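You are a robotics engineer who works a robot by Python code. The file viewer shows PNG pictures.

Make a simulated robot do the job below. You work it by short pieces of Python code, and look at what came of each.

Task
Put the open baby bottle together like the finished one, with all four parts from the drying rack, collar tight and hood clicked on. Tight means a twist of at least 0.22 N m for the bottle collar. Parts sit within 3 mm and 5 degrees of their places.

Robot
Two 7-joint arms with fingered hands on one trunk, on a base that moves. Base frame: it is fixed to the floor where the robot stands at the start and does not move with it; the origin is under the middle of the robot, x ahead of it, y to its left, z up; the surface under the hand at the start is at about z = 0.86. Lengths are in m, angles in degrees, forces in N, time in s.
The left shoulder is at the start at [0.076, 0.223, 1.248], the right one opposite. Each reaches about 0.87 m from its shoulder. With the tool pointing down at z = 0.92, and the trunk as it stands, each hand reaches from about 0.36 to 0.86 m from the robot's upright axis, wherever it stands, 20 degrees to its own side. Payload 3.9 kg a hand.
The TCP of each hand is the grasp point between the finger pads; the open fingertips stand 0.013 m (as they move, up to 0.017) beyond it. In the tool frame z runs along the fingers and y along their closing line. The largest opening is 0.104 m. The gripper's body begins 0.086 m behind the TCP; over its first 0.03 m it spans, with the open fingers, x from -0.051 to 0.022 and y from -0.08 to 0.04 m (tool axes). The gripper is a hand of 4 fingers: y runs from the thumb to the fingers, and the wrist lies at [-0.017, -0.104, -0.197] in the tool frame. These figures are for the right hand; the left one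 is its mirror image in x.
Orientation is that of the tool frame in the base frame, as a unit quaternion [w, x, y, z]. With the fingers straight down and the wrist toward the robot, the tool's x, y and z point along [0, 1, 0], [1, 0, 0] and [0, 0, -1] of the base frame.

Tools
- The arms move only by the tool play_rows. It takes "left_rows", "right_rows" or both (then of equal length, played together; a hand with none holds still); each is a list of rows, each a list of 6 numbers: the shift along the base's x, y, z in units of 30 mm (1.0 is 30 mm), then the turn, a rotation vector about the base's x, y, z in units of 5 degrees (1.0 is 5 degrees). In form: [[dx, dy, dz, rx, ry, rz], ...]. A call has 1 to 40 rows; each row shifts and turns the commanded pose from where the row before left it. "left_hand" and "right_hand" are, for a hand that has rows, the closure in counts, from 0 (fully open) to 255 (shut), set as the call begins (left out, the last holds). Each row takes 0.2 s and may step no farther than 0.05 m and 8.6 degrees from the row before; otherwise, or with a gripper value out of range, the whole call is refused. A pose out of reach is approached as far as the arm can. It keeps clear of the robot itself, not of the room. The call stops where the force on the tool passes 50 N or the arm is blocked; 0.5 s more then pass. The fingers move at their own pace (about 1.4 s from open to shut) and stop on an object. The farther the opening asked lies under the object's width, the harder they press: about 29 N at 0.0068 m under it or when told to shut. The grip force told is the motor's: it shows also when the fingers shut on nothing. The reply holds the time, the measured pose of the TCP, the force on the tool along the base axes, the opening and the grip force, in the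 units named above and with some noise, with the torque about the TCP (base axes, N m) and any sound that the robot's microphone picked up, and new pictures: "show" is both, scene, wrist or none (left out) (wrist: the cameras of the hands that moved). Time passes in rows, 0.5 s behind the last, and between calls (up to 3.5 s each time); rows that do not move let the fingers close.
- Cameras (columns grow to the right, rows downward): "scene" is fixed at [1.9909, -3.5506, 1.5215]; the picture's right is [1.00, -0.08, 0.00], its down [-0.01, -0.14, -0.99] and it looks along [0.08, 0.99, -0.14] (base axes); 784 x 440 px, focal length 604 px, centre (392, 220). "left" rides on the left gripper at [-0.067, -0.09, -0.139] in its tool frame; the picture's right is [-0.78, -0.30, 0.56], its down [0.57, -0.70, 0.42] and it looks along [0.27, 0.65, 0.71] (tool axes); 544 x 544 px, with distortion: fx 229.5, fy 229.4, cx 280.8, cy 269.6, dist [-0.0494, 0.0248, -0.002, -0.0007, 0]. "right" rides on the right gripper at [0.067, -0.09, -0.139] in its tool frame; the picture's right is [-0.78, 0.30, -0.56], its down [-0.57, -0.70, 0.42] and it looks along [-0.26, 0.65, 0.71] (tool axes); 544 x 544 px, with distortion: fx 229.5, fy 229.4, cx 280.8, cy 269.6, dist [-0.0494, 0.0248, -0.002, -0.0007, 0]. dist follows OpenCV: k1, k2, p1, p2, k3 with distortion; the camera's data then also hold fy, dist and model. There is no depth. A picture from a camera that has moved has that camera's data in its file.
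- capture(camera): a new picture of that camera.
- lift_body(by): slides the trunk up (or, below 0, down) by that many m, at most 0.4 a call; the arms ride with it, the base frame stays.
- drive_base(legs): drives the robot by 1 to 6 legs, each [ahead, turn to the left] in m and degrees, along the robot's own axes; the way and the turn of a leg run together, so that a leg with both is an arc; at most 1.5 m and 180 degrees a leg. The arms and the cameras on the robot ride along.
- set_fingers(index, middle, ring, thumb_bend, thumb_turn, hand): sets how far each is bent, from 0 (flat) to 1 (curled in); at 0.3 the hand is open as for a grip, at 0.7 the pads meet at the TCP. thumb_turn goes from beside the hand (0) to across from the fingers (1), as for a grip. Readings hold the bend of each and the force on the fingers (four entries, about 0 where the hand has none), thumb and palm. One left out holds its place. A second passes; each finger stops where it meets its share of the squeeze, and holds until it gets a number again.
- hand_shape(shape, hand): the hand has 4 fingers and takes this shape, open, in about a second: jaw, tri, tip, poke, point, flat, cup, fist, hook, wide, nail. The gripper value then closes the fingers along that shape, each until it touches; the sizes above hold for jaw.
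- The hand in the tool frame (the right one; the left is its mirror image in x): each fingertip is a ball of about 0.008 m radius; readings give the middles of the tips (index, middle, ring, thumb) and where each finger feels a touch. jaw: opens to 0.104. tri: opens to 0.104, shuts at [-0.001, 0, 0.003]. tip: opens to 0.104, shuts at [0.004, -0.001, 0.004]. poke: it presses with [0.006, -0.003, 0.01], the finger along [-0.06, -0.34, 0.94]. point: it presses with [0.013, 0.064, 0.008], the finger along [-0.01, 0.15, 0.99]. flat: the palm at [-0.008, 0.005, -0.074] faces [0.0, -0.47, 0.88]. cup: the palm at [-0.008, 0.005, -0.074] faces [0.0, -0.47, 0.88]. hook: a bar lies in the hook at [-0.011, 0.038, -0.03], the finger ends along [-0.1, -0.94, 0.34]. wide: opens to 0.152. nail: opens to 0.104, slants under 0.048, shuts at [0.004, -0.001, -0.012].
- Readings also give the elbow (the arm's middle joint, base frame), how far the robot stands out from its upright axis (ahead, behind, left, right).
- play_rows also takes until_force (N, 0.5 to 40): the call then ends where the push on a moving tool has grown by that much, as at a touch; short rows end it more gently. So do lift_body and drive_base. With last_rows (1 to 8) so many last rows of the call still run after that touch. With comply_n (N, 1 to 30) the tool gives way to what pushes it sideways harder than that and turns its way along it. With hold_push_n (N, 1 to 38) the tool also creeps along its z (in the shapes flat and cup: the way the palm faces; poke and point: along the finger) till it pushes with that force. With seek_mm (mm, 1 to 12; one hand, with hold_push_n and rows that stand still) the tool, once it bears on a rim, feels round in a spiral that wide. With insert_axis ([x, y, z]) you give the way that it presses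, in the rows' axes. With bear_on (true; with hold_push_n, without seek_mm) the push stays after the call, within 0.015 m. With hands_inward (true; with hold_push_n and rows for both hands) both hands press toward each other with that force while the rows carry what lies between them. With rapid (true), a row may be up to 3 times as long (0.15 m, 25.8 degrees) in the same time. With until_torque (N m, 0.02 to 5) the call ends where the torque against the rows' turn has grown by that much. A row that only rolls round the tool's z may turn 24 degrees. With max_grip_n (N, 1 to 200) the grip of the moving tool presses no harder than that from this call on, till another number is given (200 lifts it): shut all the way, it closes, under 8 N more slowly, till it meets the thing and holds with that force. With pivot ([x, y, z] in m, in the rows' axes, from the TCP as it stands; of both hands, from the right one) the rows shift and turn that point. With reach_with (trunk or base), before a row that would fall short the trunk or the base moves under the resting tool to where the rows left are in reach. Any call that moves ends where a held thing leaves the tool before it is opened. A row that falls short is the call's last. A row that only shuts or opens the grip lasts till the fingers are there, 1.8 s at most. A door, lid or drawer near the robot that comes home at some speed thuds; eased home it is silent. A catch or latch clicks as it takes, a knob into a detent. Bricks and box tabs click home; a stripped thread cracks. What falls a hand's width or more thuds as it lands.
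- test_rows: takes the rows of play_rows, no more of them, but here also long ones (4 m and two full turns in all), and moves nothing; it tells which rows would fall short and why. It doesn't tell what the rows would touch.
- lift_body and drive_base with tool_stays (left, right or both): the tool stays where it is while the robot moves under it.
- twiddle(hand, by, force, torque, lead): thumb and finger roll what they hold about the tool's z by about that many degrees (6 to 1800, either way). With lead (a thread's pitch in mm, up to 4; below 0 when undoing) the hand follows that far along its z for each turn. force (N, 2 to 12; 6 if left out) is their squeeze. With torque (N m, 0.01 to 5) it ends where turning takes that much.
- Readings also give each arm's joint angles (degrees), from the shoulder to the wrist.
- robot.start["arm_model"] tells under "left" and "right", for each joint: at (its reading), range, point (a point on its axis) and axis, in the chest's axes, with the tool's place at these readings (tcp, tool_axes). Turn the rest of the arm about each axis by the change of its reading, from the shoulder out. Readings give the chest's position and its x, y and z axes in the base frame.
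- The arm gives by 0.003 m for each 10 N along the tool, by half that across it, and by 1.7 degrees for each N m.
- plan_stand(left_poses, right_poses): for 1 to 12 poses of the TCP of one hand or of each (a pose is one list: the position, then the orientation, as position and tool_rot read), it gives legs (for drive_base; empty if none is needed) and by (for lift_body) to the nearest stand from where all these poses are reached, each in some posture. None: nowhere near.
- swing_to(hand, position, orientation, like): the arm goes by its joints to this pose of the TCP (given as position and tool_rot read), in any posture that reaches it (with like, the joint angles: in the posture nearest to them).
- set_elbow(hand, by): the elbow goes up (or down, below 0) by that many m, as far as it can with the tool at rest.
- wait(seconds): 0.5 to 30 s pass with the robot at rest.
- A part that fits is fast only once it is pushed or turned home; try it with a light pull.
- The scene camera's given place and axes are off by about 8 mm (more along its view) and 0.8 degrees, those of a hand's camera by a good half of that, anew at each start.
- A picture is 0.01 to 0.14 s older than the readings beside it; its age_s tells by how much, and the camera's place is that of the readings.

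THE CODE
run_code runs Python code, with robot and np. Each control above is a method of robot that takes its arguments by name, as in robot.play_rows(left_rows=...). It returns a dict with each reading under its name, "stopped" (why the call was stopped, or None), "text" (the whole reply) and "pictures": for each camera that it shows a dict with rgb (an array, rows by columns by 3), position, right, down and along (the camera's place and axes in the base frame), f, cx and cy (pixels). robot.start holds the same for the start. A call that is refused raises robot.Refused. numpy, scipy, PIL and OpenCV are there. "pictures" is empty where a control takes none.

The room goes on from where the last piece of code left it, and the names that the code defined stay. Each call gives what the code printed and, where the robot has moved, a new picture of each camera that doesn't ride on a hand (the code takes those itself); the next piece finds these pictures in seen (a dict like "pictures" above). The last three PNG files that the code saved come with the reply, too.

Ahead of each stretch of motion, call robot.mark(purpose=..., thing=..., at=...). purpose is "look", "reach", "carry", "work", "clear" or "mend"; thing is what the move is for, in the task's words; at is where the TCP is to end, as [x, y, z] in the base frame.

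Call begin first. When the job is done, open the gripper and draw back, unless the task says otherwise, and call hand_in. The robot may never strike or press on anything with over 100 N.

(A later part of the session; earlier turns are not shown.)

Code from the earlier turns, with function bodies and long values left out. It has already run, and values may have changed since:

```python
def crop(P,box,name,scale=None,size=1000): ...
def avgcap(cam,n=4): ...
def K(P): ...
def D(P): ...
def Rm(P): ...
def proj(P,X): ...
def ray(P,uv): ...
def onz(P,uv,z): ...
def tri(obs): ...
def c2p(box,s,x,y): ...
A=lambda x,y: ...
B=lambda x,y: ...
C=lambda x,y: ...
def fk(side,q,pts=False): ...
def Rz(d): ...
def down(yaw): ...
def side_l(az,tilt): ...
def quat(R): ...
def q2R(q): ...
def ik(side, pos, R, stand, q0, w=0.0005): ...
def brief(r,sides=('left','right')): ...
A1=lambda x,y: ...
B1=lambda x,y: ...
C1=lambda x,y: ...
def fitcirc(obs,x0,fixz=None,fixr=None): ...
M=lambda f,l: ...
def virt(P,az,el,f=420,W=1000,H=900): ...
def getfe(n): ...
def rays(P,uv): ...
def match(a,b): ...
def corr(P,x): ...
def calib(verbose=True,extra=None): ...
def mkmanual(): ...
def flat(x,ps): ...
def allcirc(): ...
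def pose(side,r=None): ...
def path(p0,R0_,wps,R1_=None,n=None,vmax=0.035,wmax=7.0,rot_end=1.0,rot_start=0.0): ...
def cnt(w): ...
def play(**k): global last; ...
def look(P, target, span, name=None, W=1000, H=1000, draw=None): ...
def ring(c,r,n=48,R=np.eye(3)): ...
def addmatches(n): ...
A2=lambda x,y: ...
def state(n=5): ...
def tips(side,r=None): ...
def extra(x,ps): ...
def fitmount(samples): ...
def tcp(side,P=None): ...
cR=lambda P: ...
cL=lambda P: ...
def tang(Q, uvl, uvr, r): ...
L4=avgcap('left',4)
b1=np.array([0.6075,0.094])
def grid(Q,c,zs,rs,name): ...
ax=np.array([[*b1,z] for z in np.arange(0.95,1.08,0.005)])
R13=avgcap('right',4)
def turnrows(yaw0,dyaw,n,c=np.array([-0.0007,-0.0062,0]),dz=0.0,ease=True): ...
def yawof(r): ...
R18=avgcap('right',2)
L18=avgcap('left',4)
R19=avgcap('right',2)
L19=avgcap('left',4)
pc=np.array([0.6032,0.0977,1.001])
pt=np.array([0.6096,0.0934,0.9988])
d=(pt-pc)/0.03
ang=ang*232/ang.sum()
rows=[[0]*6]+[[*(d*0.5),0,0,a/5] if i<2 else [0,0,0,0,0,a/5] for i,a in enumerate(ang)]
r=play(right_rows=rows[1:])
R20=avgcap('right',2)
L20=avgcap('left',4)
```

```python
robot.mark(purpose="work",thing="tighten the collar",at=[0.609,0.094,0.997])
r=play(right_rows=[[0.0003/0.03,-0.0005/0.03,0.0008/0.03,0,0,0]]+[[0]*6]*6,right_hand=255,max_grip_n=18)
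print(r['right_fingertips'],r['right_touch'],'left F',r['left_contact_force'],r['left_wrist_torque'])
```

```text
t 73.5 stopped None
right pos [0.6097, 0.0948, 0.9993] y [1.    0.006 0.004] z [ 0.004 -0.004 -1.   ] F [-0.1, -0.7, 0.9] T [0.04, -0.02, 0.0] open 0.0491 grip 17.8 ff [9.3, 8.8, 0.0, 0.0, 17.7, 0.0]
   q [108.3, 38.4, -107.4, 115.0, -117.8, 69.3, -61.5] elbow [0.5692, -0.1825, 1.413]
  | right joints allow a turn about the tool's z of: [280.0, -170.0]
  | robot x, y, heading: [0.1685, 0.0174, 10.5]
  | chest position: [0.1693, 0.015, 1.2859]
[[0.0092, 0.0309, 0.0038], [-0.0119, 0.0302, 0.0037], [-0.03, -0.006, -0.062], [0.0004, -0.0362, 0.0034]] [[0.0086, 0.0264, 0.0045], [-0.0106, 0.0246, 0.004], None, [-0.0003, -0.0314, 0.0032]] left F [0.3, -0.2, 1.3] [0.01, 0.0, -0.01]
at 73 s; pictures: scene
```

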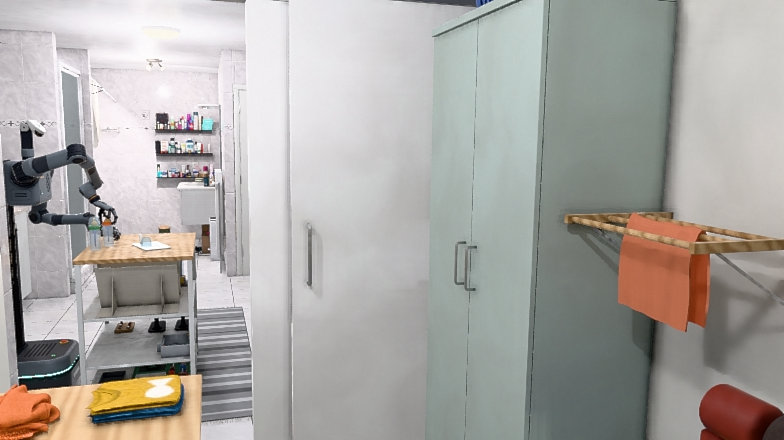

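```python
c2=np.array([-0.0003,-0.002,0])
r=play(right_rows=turnrows(0.3,-120,38,c=c2),hold_push_n=3,until_torque=0.3)
R21=avgcap('right',2); L21=avgcap('left',4); r21=r
print(yawof(r),r['right_fingertips'],r['right_touch'],'left F',r['left_contact_force'],r['left_wrist_torque'],r['left_position'],r['left_touch'])
Qr=look(cR(R21),(*b1,1.0),0.14,'a.png',draw=[(ax,'red')])
Qc=look(cL(L21),(*b1,1.015),0.12,'b.png',draw=[(ax,'red')])
```

```text
t 81.6 stopped None
right pos [0.6066, 0.093, 0.9969] y [-0.497 -0.868  0.005] z [-0.005 -0.003 -1.   ] F [0.7, -0.5, 1.5] T [-0.06, 0.03, 0.02] open 0.0482 grip 18.3 ff [9.3, 8.3, 0.0, 0.0, 17.9, 0.0]
   q [90.9, 22.5, -97.3, 70.3, -70.6, 104.5, 12.5] elbow [0.582, -0.1255, 1.3057]
  | right joints allow a turn about the tool's z of: [160.0, -290.0]
  | robot x, y, heading: [0.1685, 0.0174, 10.5]
  | chest position: [0.169, 0.0151, 1.2859]
-119.79597642178038 [[0.0092, 0.0309, 0.0038], [-0.0119, 0.0302, 0.0037], [-0.0302, -0.004, -0.0643], [0.0004, -0.0362, 0.0034]] [[0.0083, 0.0262, 0.0042], [-0.0099, 0.0248, 0.0037], None, [0.0004, -0.0304, 0.0028]] left F [0.1, -0.2, 0.3] [0.08, -0.08, -0.07] [0.6129, 0.09, 0.9263] [[-0.0097, 0.023, 0.0025], [0.0111, 0.0233, 0.0025], [0.0323, 0.0242, 0.0012], [0.0004, -0.0325, 0.0013]]
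at 82 s; pictures: scene, a.png, b.png
```

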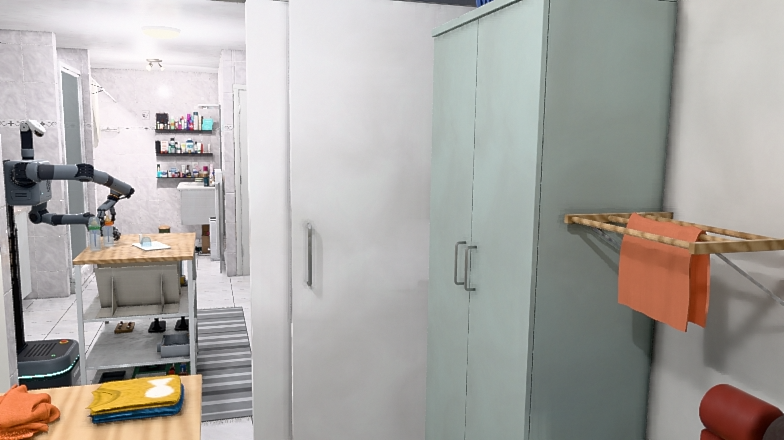

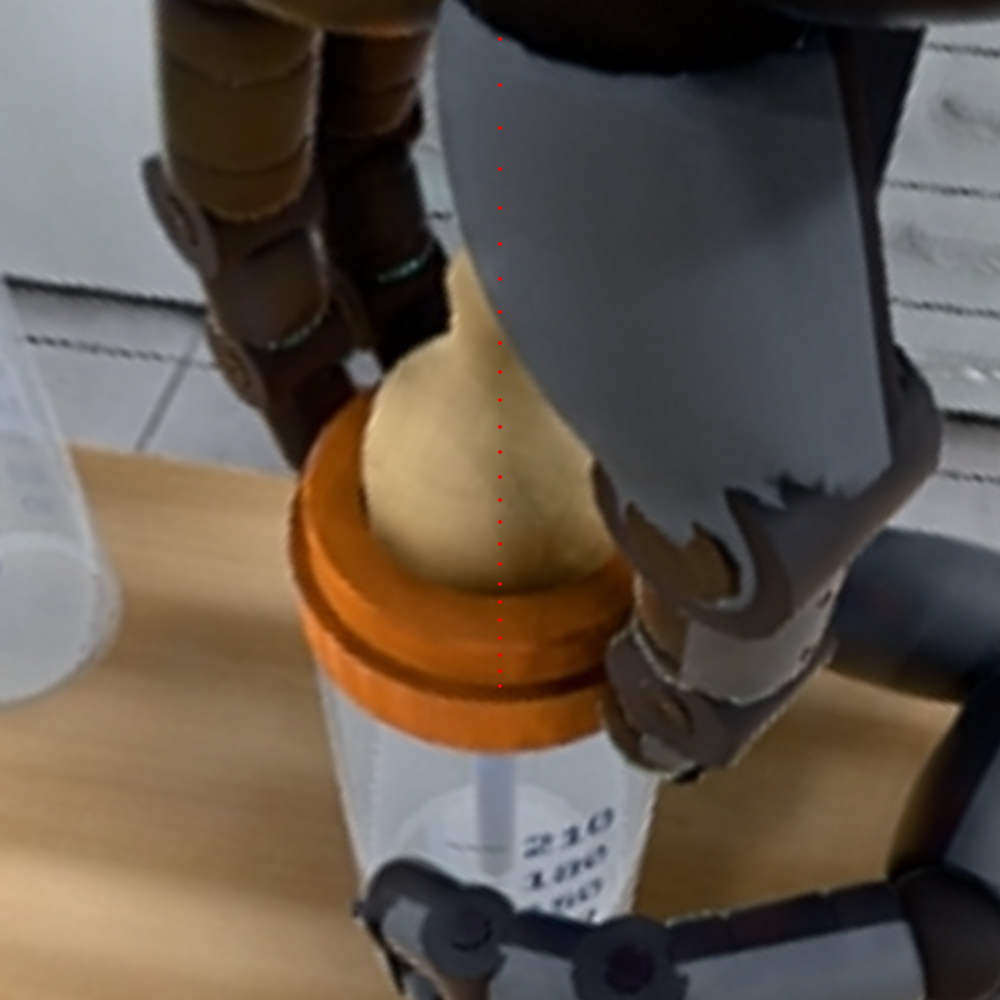

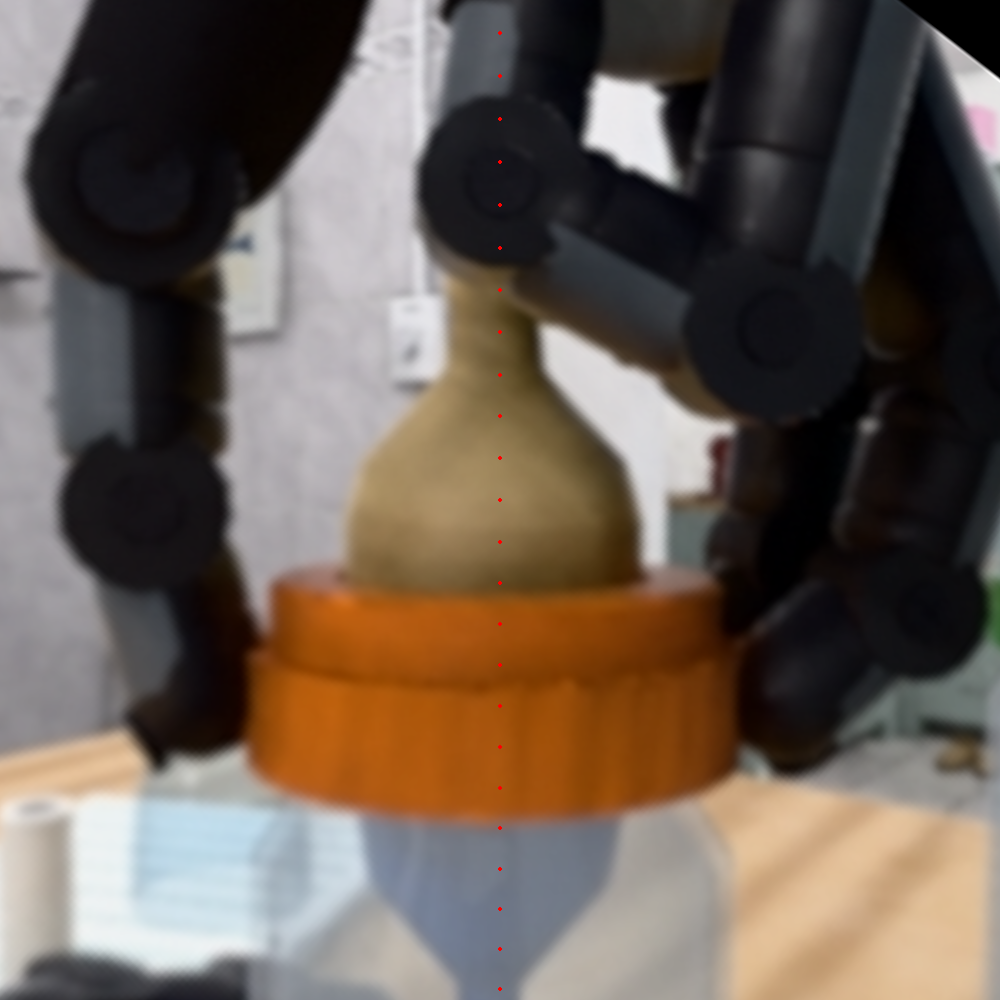

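```python
rows=turnrows(-119.8,-135,40,c=c2)
print(robot.test_rows(right_rows=rows)['text'].split('\n')[0])
r=play(right_rows=rows,hold_push_n=3,until_torque=0.3)
R22=avgcap('right',2); L22=avgcap('left',4); r22=r
print(yawof(r),r['right_fingertips'],r['right_touch'],'left F',r['left_contact_force'],r['left_wrist_torque'],r['left_position'],r['left_touch'])
Qr=look(cR(R22),(*b1,1.0),0.14,'a.png',draw=[(ax,'red')])
Qc=look(cL(L22),(*b1,1.015),0.12,'b.png',draw=[(ax,'red')])
```

```text
every row is in reach
t 90.1 stopped None
right pos [0.6066, 0.0962, 0.9955] y [-0.262  0.965  0.004] z [-0.003  0.004 -1.   ] F [1.3, 1.9, 3.1] T [0.02, 0.02, 0.07] open 0.0482 grip 18.3 ff [10.2, 8.7, 0.0, 0.0, 16.9, 0.0]
   q [77.0, 58.1, -92.5, 101.1, -59.2, 39.7, 122.9] elbow [0.5592, -0.3126, 1.2984]
  | right joints allow a turn about the tool's z of: [20.0, -360.0]
  | robot x, y, heading: [0.1685, 0.0174, 10.5]
  | chest position: [0.1683, 0.0159, 1.286]
105.17396185224209 [[0.0092, 0.0309, 0.0038], [-0.0119, 0.0302, 0.0037], [-0.0302, -0.004, -0.0643], [0.0004, -0.0362, 0.0034]] [[0.0089, 0.0262, 0.0034], [-0.0105, 0.0244, 0.004], None, [0.0005, -0.031, 0.0029]] left F [-0.6, -1.8, -0.5] [0.04, -0.05, -0.03] [0.6134, 0.0914, 0.9254] [[-0.0094, 0.0228, 0.0027], [0.0112, 0.0232, 0.0023], [0.0319, 0.0244, 0.0015], [0.0001, -0.0319, 0.0014]]
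at 90 s; pictures: scene, a.png, b.png
```

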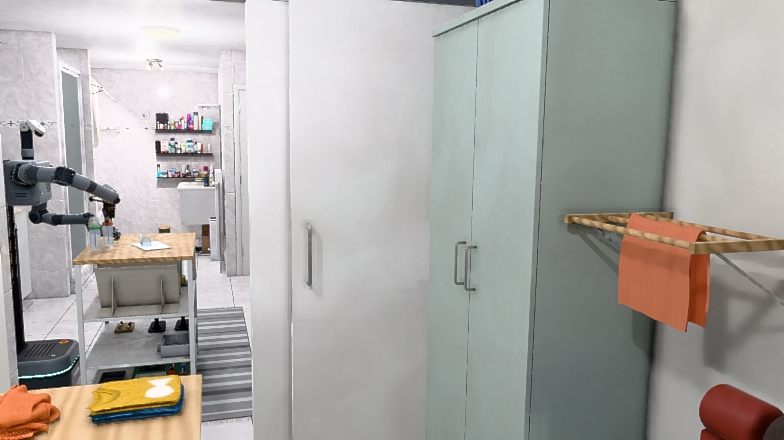

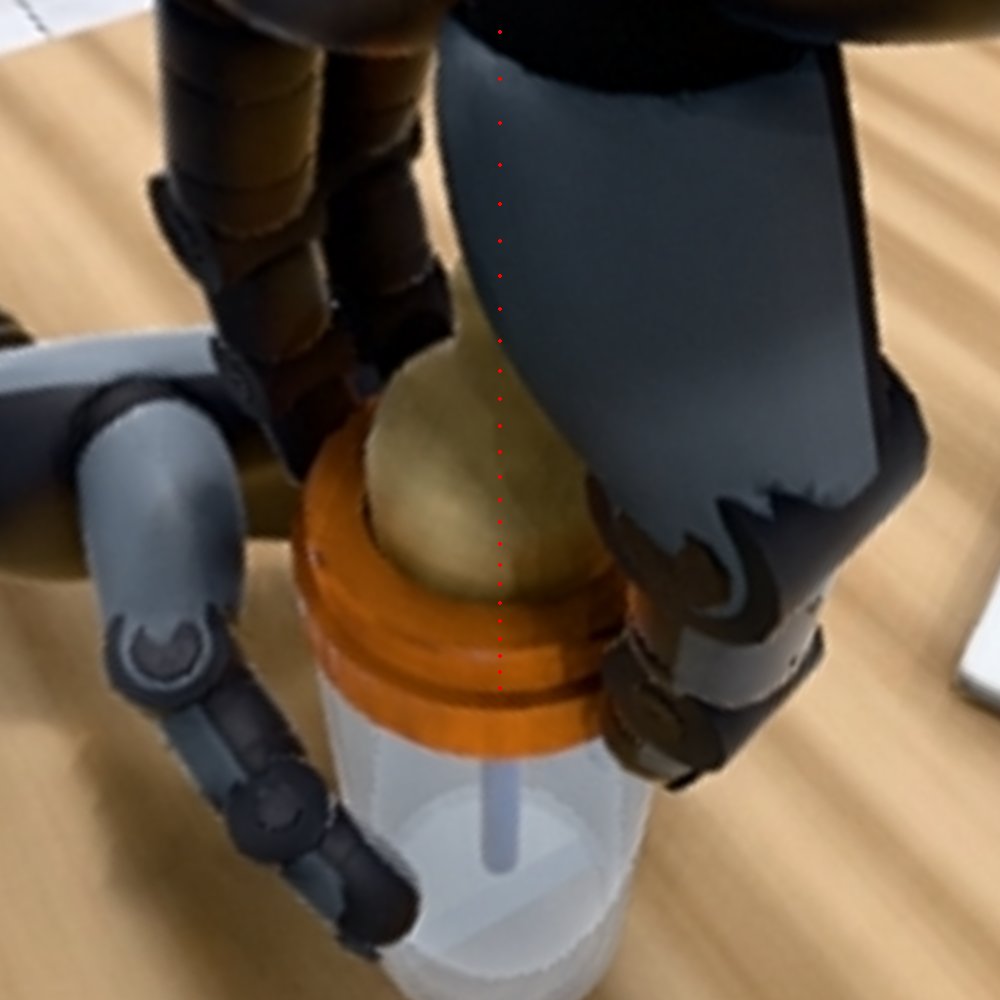

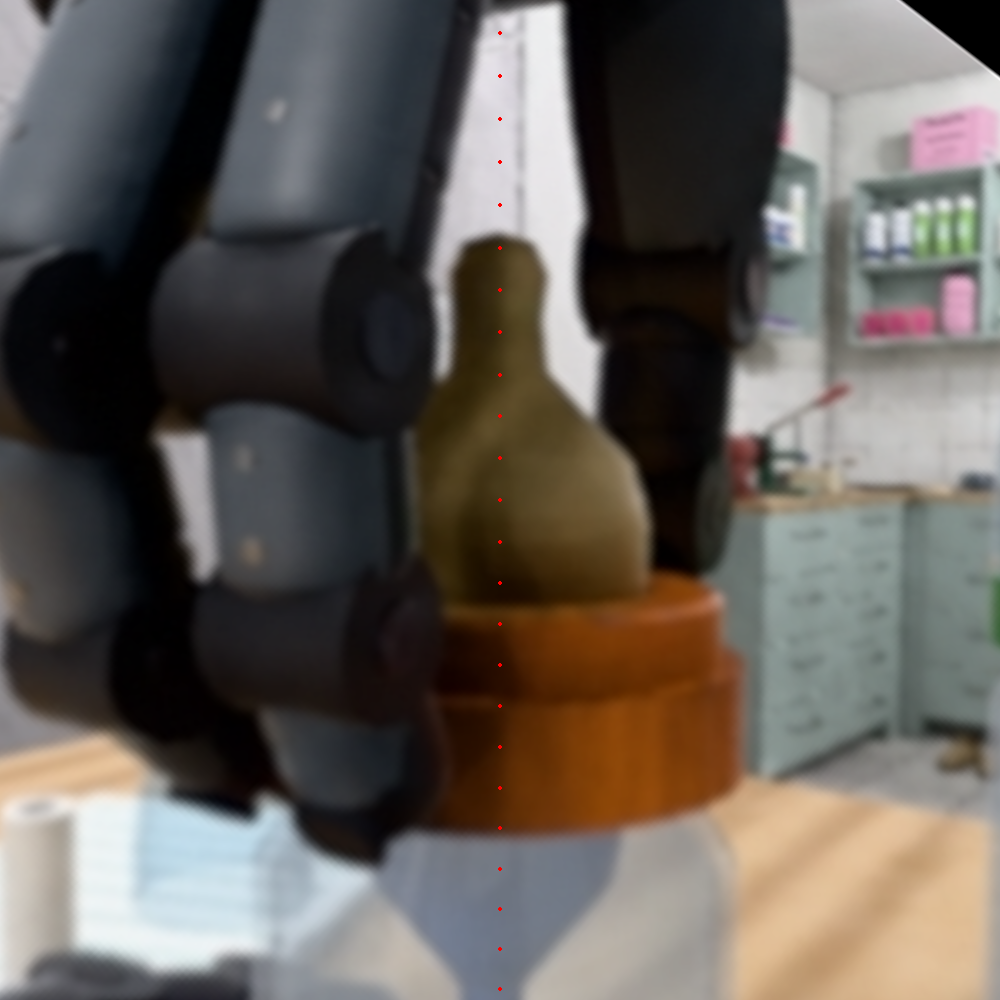

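```python
pc=np.array([0.6068,0.0964,0.9948]); pt=np.array([0.6096,0.0948,0.9955]); d=(pt-pc)/0.03
ang=np.r_[4,8,[15]*16,11,6]; ang=ang*264.8/ang.sum()
rows=[[*(d*0.5),0,0,a/5] if i<2 else [0,0,0,0,0,a/5] for i,a in enumerate(ang)]
print(robot.test_rows(right_rows=rows)['text'].split('\n')[0])
robot.mark(purpose="reach",thing="the collar, for the last stroke",at=pt.tolist())
r=play(right_rows=[[0]*6],right_hand=cnt(0.082))
r=play(right_rows=rows)
print(yawof(r),r['right_fingertips'])
R23=avgcap('right',2); L23=avgcap('left',4); r23=r
Qr=look(cR(R23),(*b1,1.0),0.14,'a.png',draw=[(ax,'red')])
Qc=look(cL(L23),(*b1,1.015),0.12,'b.png',draw=[(ax,'red')])
```

```text
every row is in reach
t 91.8 stopped None
right pos [0.6072, 0.0942, 0.9937] y [-0.264  0.965  0.002] z [-0.002  0.002 -1.   ] F [0.0, 0.2, -0.4] T [-0.01, 0.04, -0.01] open 0.081 grip 0.1 ff [0.0, 0.0, 0.1, 0.0, 0.0, 0.0]
   q [77.0, 58.1, -92.6, 101.1, -59.3, 39.8, 122.9] elbow [0.5592, -0.3126, 1.2984]
  | right joints allow a turn about the tool's z of: [20.0, -360.0]
  | robot x, y, heading: [0.1685, 0.0174, 10.5]
  | chest position: [0.1686, 0.0159, 1.2859]
t 96.3 stopped None
right pos [0.6096, 0.0931, 0.9945] y [0.983 0.183 0.007] z [ 0.007  0.005 -1.   ] F [-0.8, 1.0, -0.1] T [-0.04, -0.01, 0.01] open 0.0809 grip 0.1 ff [0.0, 0.0, 0.0, 0.0, 0.1, 0.1]
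   q [108.4, 42.0, -108.7, 117.9, -122.4, 62.6, -68.4] elbow [0.5696, -0.1987, 1.4154]
  | right joints allow a turn about the tool's z of: [290.0, -160.0]
  | robot x, y, heading: [0.1685, 0.0174, 10.5]
  | chest position: [0.169, 0.0137, 1.2855]
10.549513707036805 [[0.0115, 0.0492, 0.0038], [-0.0117, 0.049, 0.0047], [-0.03, -0.0073, -0.0544], [-0.0004, -0.05, 0.0036]]
at 96 s; pictures: scene, a.png, b.png
```

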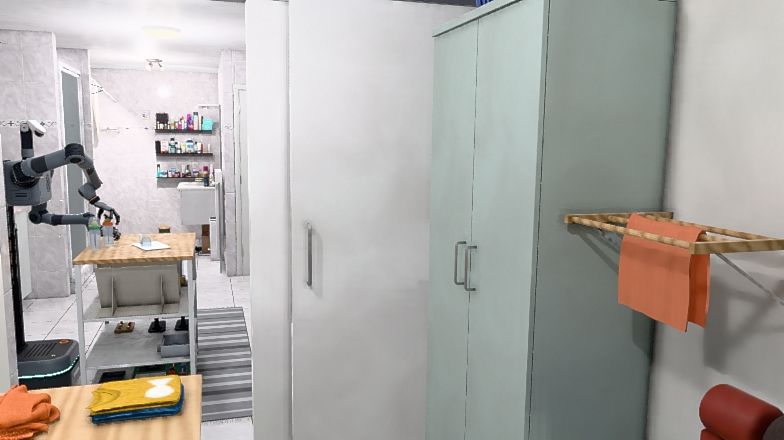

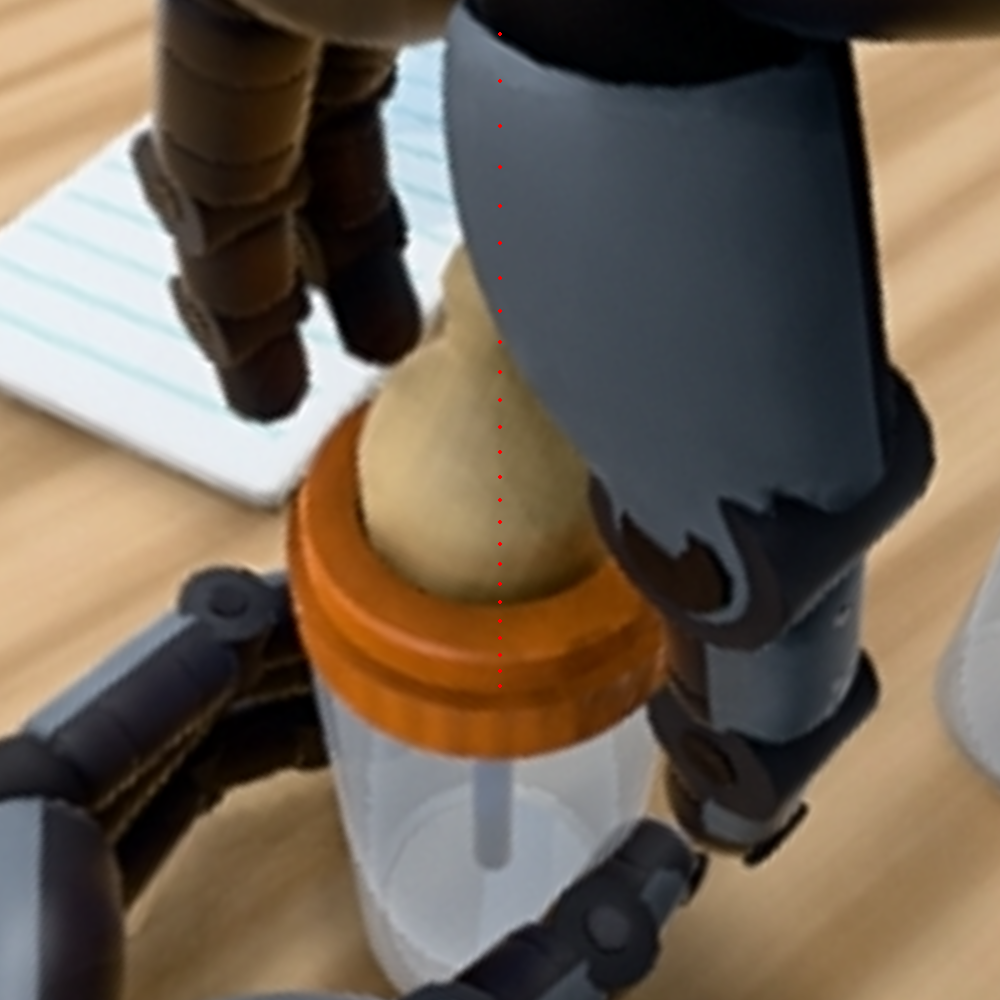

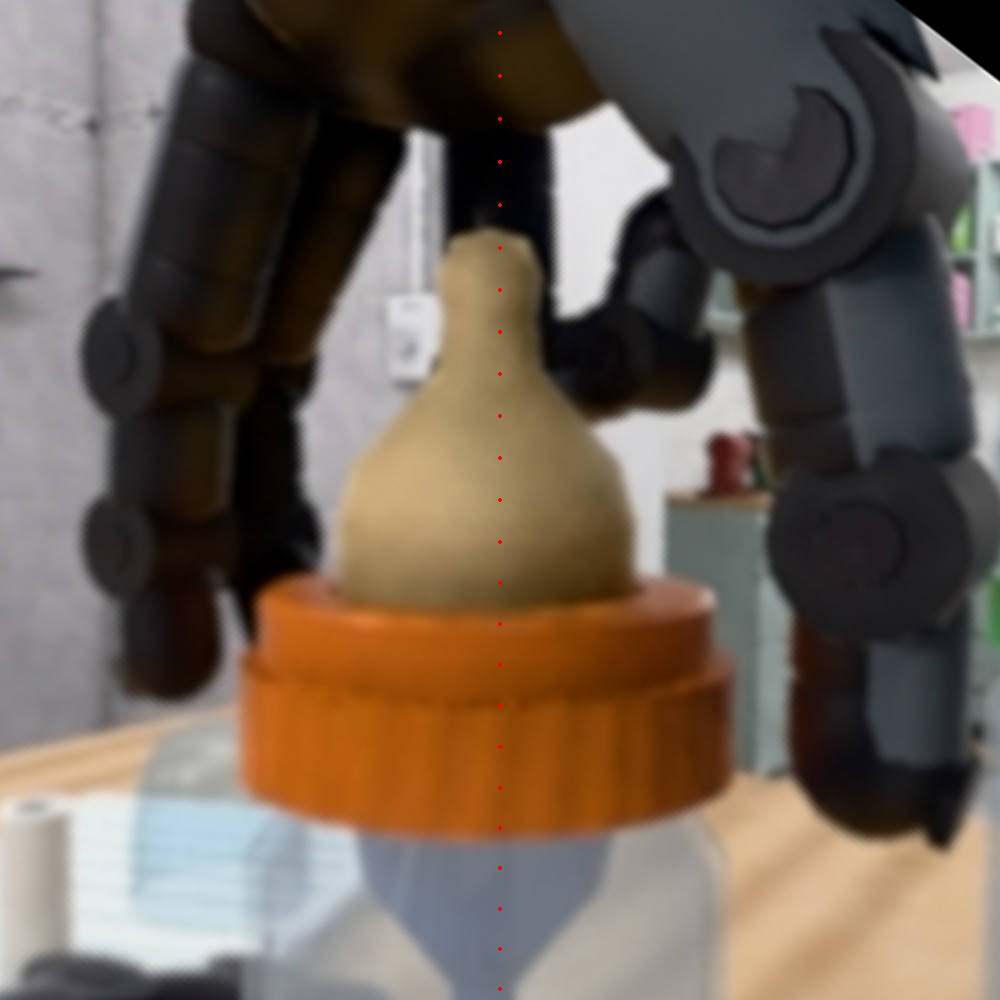

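```python
robot.mark(purpose="work",thing="tighten the collar",at=[0.609,0.094,0.995])
r=play(right_rows=[[0,0.0012/0.03,0.0008/0.03,0,0,0]]+[[0]*6]*3,right_hand=255,max_grip_n=18)
print(r['right_fingertips'],r['right_touch'],'left F',r['left_contact_force'],r['left_wrist_torque'])
if r['right_grasp_force']>14:
    r=play(right_rows=turnrows(10.5,-120,40,c=c2),hold_push_n=3,until_torque=0.3)
    R24=avgcap('right',2); L24=avgcap('left',4); r24=r
    print(yawof(r),r['right_fingertips'],r['right_touch'],'left F',r['left_contact_force'],r['left_wrist_torque'],r['left_position'],r['left_touch'])
    Qr=look(cR(R24),(*b1,1.0),0.14,'a.png',draw=[(ax,'red')])
    Qc=look(cL(L24),(*b1,1.015),0.12,'b.png',draw=[(ax,'red')])
```

```text
t 97.6 stopped None
right pos [0.6119, 0.0944, 0.9953] y [0.984 0.179 0.007] z [ 0.007  0.005 -1.   ] F [0.2, 0.2, 0.4] T [0.02, -0.01, 0.01] open 0.0552 grip 0.1 ff [0.8, 0.5, 0.0, 0.1, 0.4, 0.0]
   q [108.3, 41.6, -108.5, 117.5, -122.2, 62.8, -68.3] elbow [0.566, -0.1983, 1.4114]
  | right joints allow a turn about the tool's z of: [290.0, -160.0]
  | robot x, y, heading: [0.1685, 0.0174, 10.5]
  | chest position: [0.1692, 0.0139, 1.2855]
[[0.0096, 0.0312, 0.0041], [-0.0113, 0.0309, 0.0037], [-0.03, -0.0073, -0.0544], [0.0, -0.0413, 0.0025]] [[0.0076, 0.0252, 0.0043], [-0.0099, 0.0242, 0.0034], None, [-0.0001, -0.0334, 0.0034]] left F [-0.6, 0.2, 0.2] [0.06, -0.06, 0.0]
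at 98 s; pictures: scene
```

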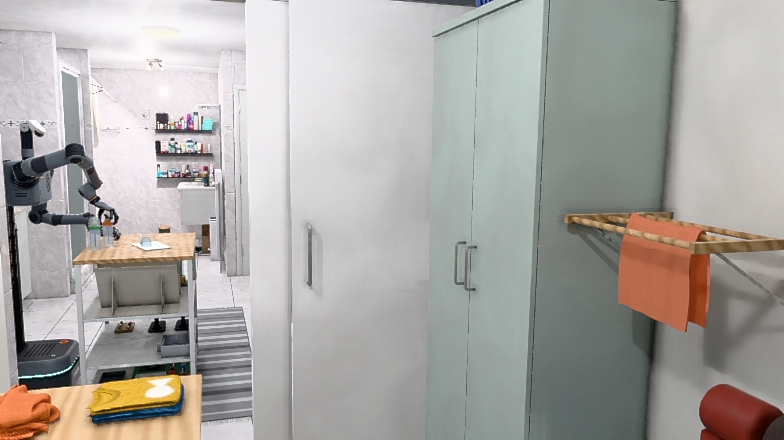

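```python
r=robot.wait(seconds=0.8); last=r; brief(r,['right']); print(r['right_fingertips'])
ft=np.array(r['right_fingertips']); yf=ft[:2,1].mean(); hw=(ft[0,0]-ft[1,0])/2; yt=-ft[3,1]
y0=(yf**2+hw**2-yt**2)/(2*(yf+yt)); c3=np.array([-0.0005,y0,0]); print(c3)
if r['right_grasp_force']>14:
    r=play(right_rows=turnrows(10.3,-120,40,c=c3),hold_push_n=3,until_torque=0.3)
    R24=avgcap('right',2); L24=avgcap('left',4); r24=r
    print(yawof(r),r['right_fingertips'],r['right_touch'],'left F',r['left_contact_force'],r['left_wrist_torque'],r['left_position'],r['left_touch'])
    Qr=look(cR(R24),(*b1,1.0),0.14,'a.png',draw=[(ax,'red')])
    Qc=look(cL(L24),(*b1,1.015),0.12,'b.png',draw=[(ax,'red')])
```

```text
t 98.4 stopped None
right pos [0.6115, 0.0943, 0.9952] y [0.984 0.179 0.005] z [ 0.004  0.005 -1.   ] F [1.1, 0.7, 0.8] T [0.01, 0.02, 0.06] open 0.0495 grip 17.5 ff [9.2, 8.8, 0.0, 0.0, 17.0, 0.1]
   q [108.3, 41.7, -108.5, 117.5, -122.2, 62.8, -68.4] elbow [0.566, -0.1983, 1.4114]
  | robot x, y, heading: [0.1685, 0.0174, 10.5]
  | chest position: [0.1691, 0.0139, 1.2855]
[[0.0099, 0.0299, 0.0034], [-0.0109, 0.0298, 0.0047], [-0.03, -0.0071, -0.0592], [-0.0005, -0.0381, 0.0029]]
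[-0.0005 -0.0033  0.    ]
t 101.1 stopped stopped in row 9 (right hand): the torque grew by the amount asked; the commanded pose is now the measured one
right pos [0.6115, 0.0939, 0.9951] y [ 0.978 -0.207  0.004] z [ 0.005  0.004 -1.   ] F [-0.4, 1.0, 1.1] T [0.01, 0.04, 0.29] open 0.0488 grip 17.9 ff [9.4, 8.5, 0.0, 0.0, 16.5, 0.0]
   q [106.2, 35.3, -105.3, 111.3, -114.1, 76.5, -53.7] elbow [0.5745, -0.1675, 1.3968]
  | right joints allow a turn about the tool's z of: [270.0, -180.0]
  | robot x, y, heading: [0.1685, 0.0174, 10.5]
  | chest position: [0.1692, 0.0138, 1.2855]
  | stopped in row 9 (right hand): the torque grew by the amount asked; the commanded pose is now the measured one
-11.929478410501051 [[0.0086, 0.0296, 0.0036], [-0.0109, 0.0298, 0.0047], [-0.0298, -0.0039, -0.0637], [0.0, -0.0381, 0.0027]] [[0.0083, 0.0253, 0.0034], [-0.0097, 0.025, 0.0046], None, [-0.0005, -0.0323, 0.0029]] left F [-0.2, -1.6, 0.4] [0.0, -0.03, -0.29] [0.6137, 0.09, 0.9268] [[-0.0089, 0.0233, 0.0032], [0.0108, 0.0243, 0.0017], [0.0321, 0.0239, 0.0007], [0.0014, -0.0317, 0.002]]
at 101 s; pictures: scene, a.png, b.png
```

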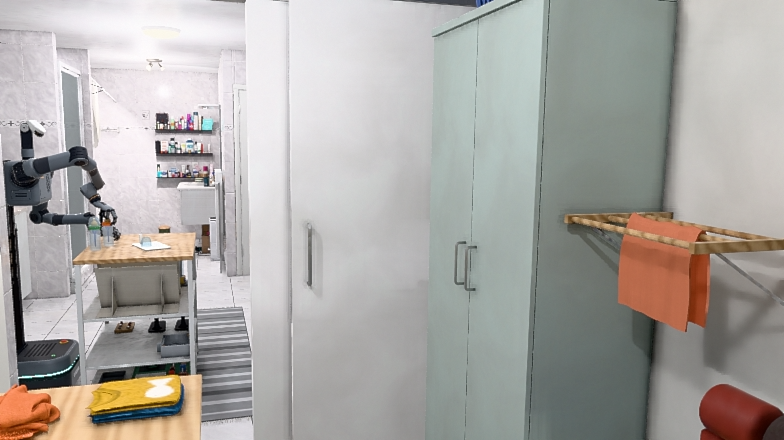

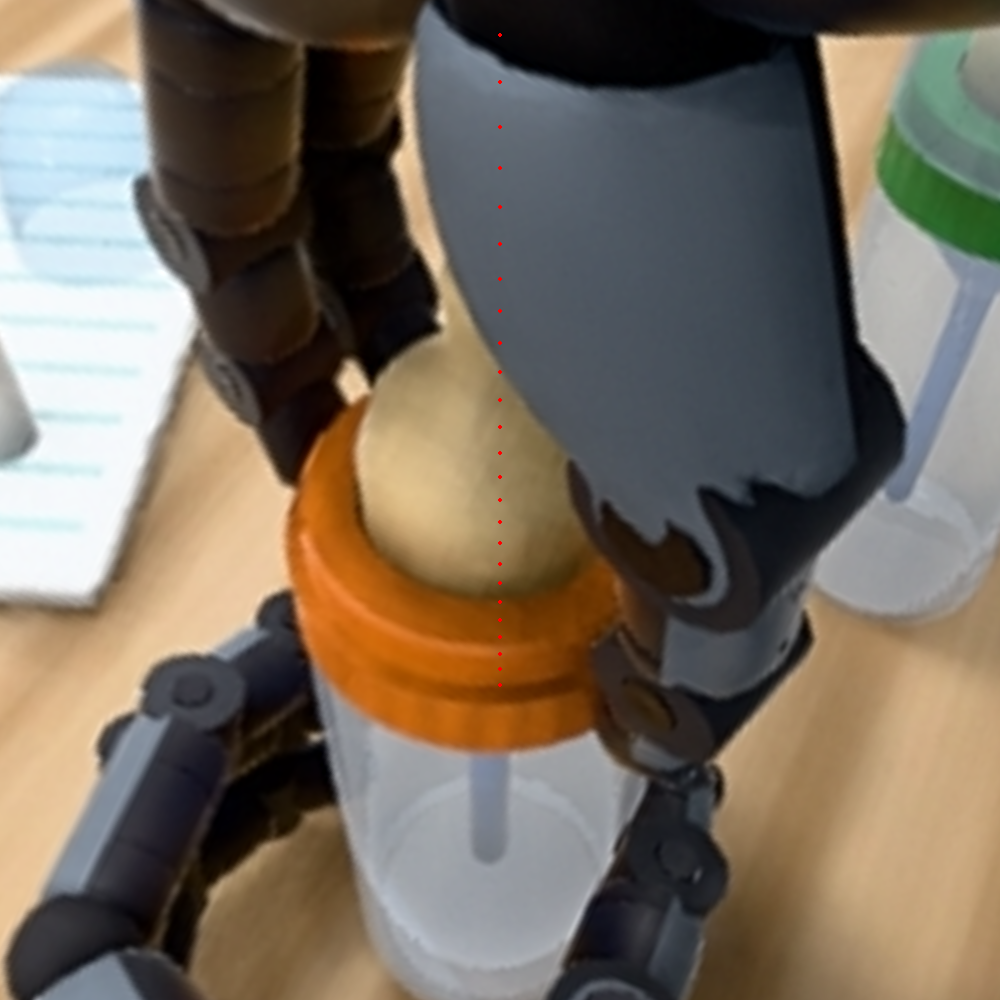

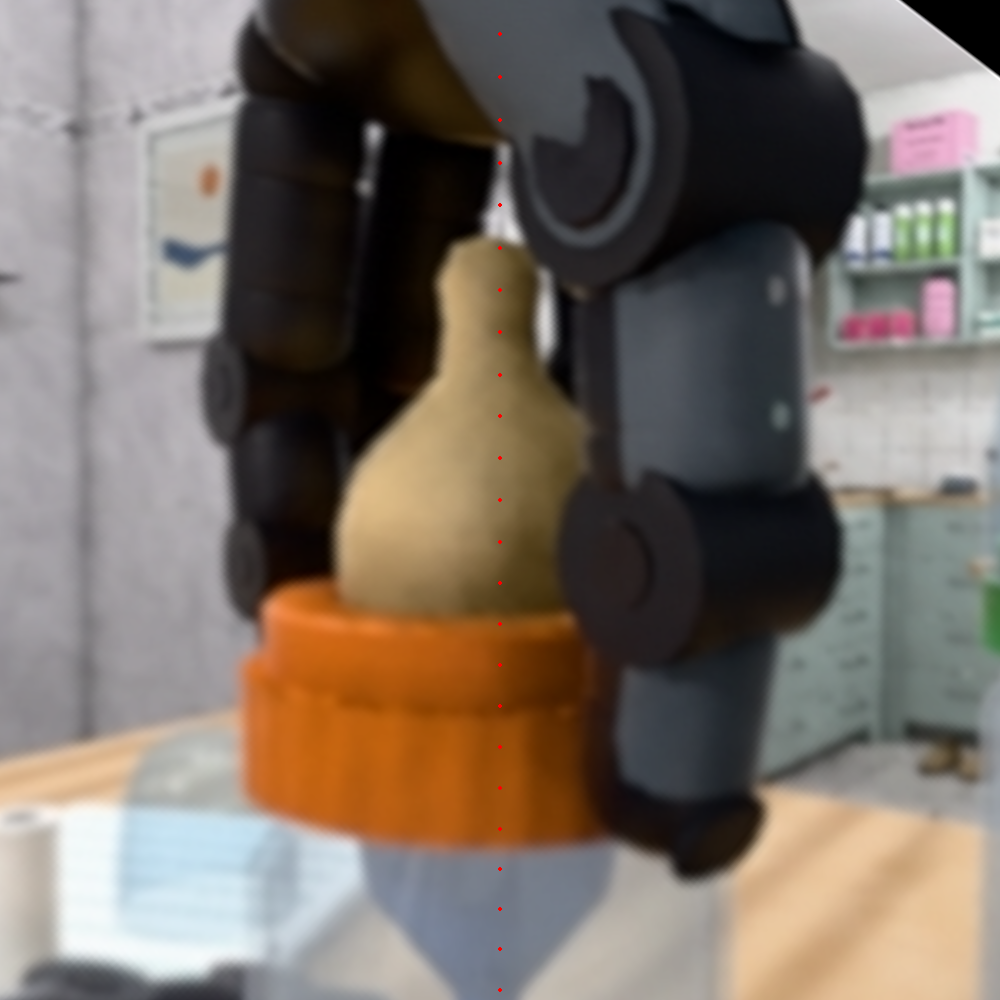

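```python
r=play(right_rows=turnrows(-11.9,-4.5,3,c=c3,ease=False)+[[0]*6]*2,until_torque=0.12)
print(yawof(r),'left',r['left_contact_force'],r['left_wrist_torque'])
R25=avgcap('right',4); L25=avgcap('left',4)
ho=np.array([0.8502,0.0098])
dr=[(ring([*ho,0.872],0.029),'red'),(ring([*ho,0.90],0.027),'yellow')]
Q=look(cL(L4),(*ho,0.9),0.12); grid(Q,ho,np.arange(0.87,0.941,0.005),np.arange(-0.035,0.036,0.005),'a.png')
Q=look(cR(R13),(*ho,0.89),0.12,'b.png',draw=dr)
Q=look(cR(R25),(*ho,0.89),0.14,'c.png',draw=dr)
```

```text
t 102.5 stopped stopped in row 4 (right hand): the torque grew by the amount asked; the commanded pose is now the measured one
right pos [0.6115, 0.0939, 0.9951] y [ 0.965 -0.261  0.003] z [ 0.005  0.006 -1.   ] F [0.1, 0.5, 1.0] T [0.0, -0.02, 0.38] open 0.0483 grip 18.1 ff [9.5, 9.3, 0.0, 0.0, 16.6, 0.1]
   q [105.9, 34.4, -105.0, 110.2, -112.8, 78.3, -51.5] elbow [0.5732, -0.1632, 1.3947]
  | right joints allow a turn about the tool's z of: [260.0, -190.0]
  | robot x, y, heading: [0.1685, 0.0174, 10.5]
  | chest position: [0.1691, 0.0139, 1.2855]
  | stopped in row 4 (right hand): the torque grew by the amount asked; the commanded pose is now the measured one
-15.115037423137679 left [-0.7, 0.3, -0.1] [0.01, -0.04, -0.38]
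at 102 s; pictures: scene, a.png, b.png, c.png
```

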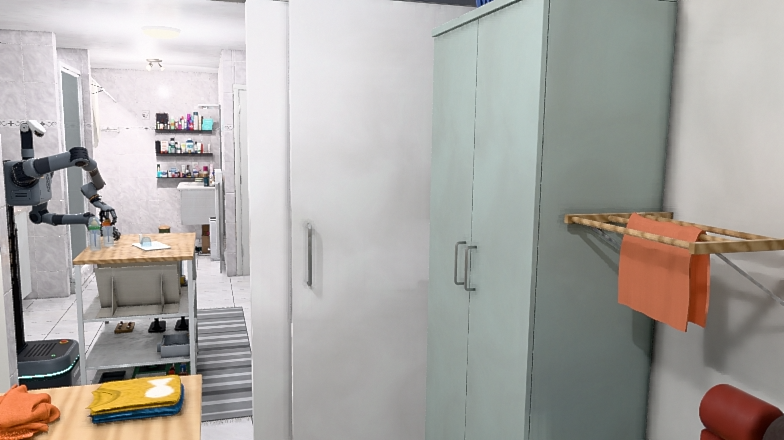

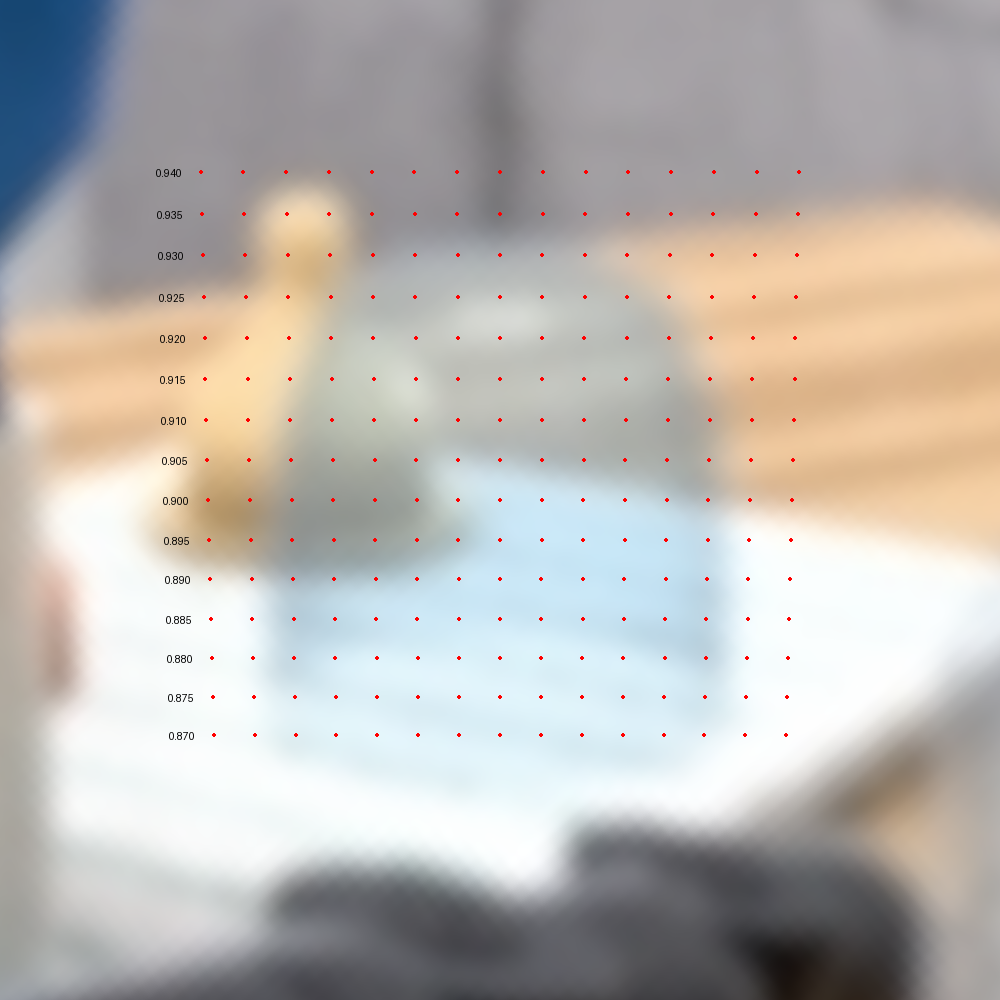

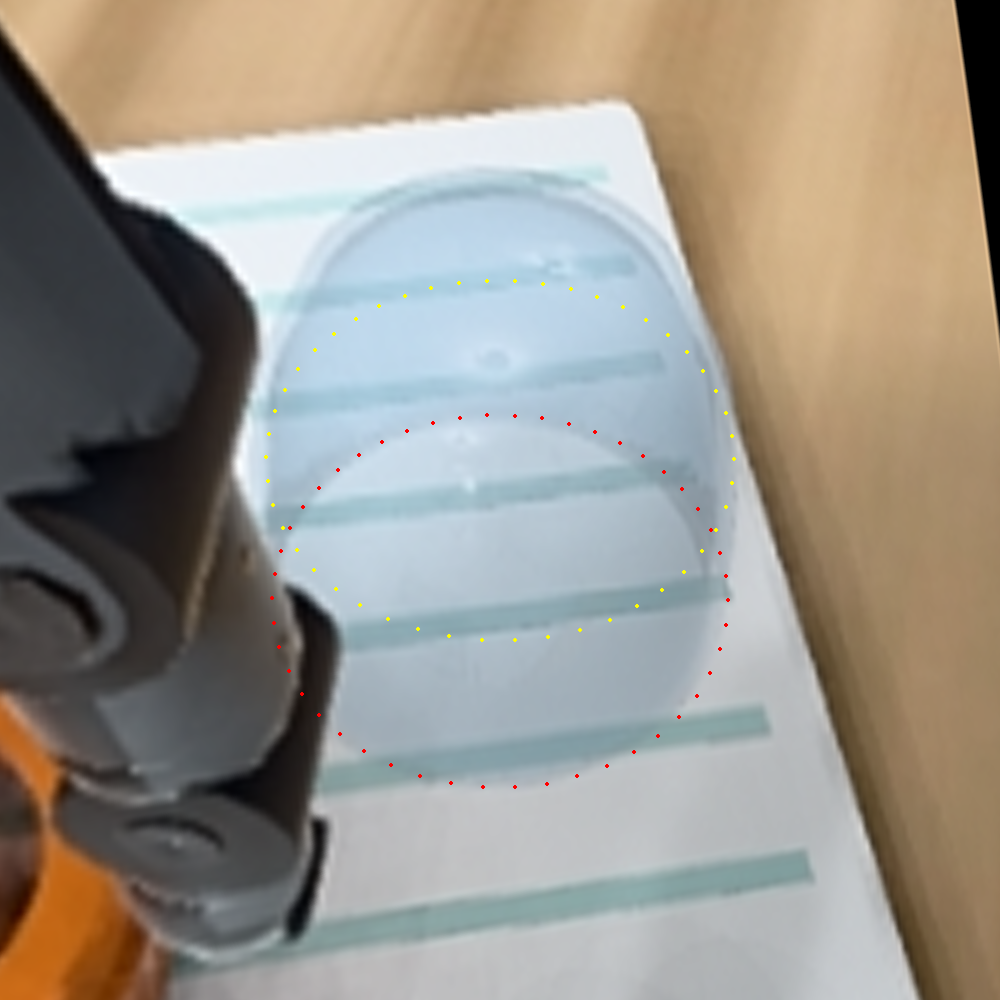

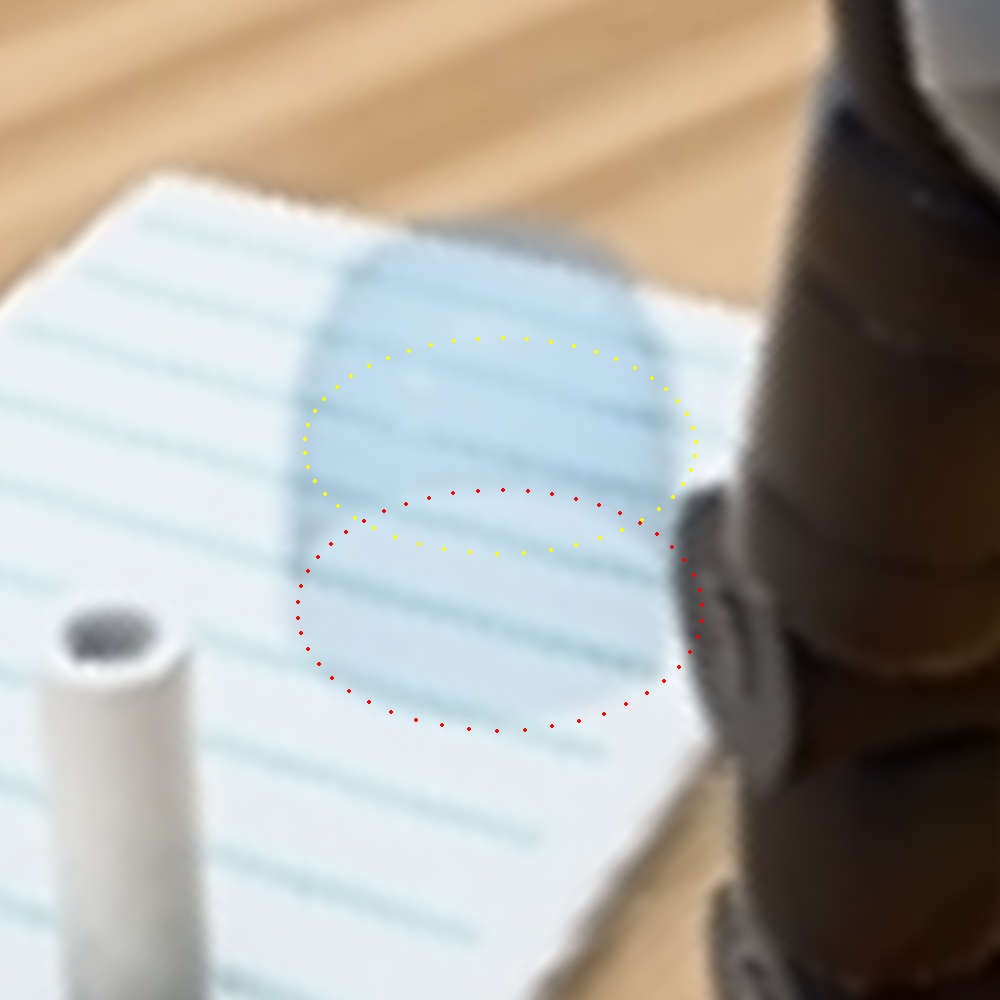

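```python
p0=np.array([0.6113,0.094,0.9951]); R0_=q2R(last['right_tool_rot']); Rh=down(0)
hov=np.array([0.851,0.0103,0.958])
rows=path(p0,R0_,[p0+[0.001,0,0.045],[0.645,0.085,1.082],[0.80,0.025,1.03],hov],Rh,n=15,rot_start=0.15)
print(robot.test_rows(right_rows=rows)['text'].split('\n')[0])
robot.mark(purpose="clear",thing="the collar",at=(p0+[0.001,0,0.07]).round(4).tolist())
r=play(right_rows=[[0]*6],right_hand=cnt(0.080))
robot.mark(purpose="reach",thing="the hood",at=hov.tolist())
r=play(right_rows=rows)
R26=avgcap('right',4); L26=avgcap('left',4); r26=r
print(tcp('right',R26)[0],r['right_fingertips'],r['left_contact_force'],r['left_wrist_torque'])
dr=[(ring([*ho,0.872],0.0285),'red'),(ring([*ho,0.90],0.027),'yellow')]
Qr=look(cR(R26),(*ho,0.9),0.14,'a.png',draw=dr)
Qc=look(cL(L26),(*b1,1.0),0.14,'b.png',draw=[(ax,'red')])
```

```text
every row is in reach
t 104.2 stopped None
right pos [0.6114, 0.0938, 0.995] y [ 0.962 -0.272  0.002] z [ 0.004  0.005 -1.   ] F [0.3, -0.1, -0.2] T [0.0, -0.03, 0.01] open 0.0811 grip 0.1 ff [0.1, 0.0, 0.0, 0.1, 0.0, 0.0]
   q [105.8, 34.2, -104.9, 109.9, -112.5, 78.6, -51.2] elbow [0.5732, -0.1632, 1.3947]
  | right joints allow a turn about the tool's z of: [260.0, -190.0]
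  | robot x, y, heading: [0.1685, 0.0174, 10.5]
  | chest position: [0.169, 0.0138, 1.2855]
t 107.7 stopped None
right pos [0.8492, 0.0104, 0.9562] y [ 1.    -0.014 -0.003] z [-0.003 -0.003 -1.   ] F [-0.3, -0.5, -0.5] T [0.0, 0.01, -0.05] open 0.0811 grip 0.0 ff [0.1, 0.0, 0.0, 0.1, 0.0, 0.0]
   q [91.8, 46.2, -107.4, 75.9, -112.1, 46.0, -102.7] elbow [0.5806, -0.2417, 1.338]
  | right joints allow a turn about the tool's z of: [90.0, -30.0]
  | robot x, y, heading: [0.1685, 0.0174, 10.5]
  | chest position: [0.1694, 0.0137, 1.2858]
[0.8498 0.0103 0.9568] [[0.0109, 0.0463, 0.0039], [-0.0101, 0.0475, 0.0045], [-0.0298, -0.0071, -0.054], [0.0005, -0.05, 0.003]] [-0.3, 0.0, -0.6] [0.03, -0.01, 0.0]
at 108 s; pictures: scene, a.png, b.png
```

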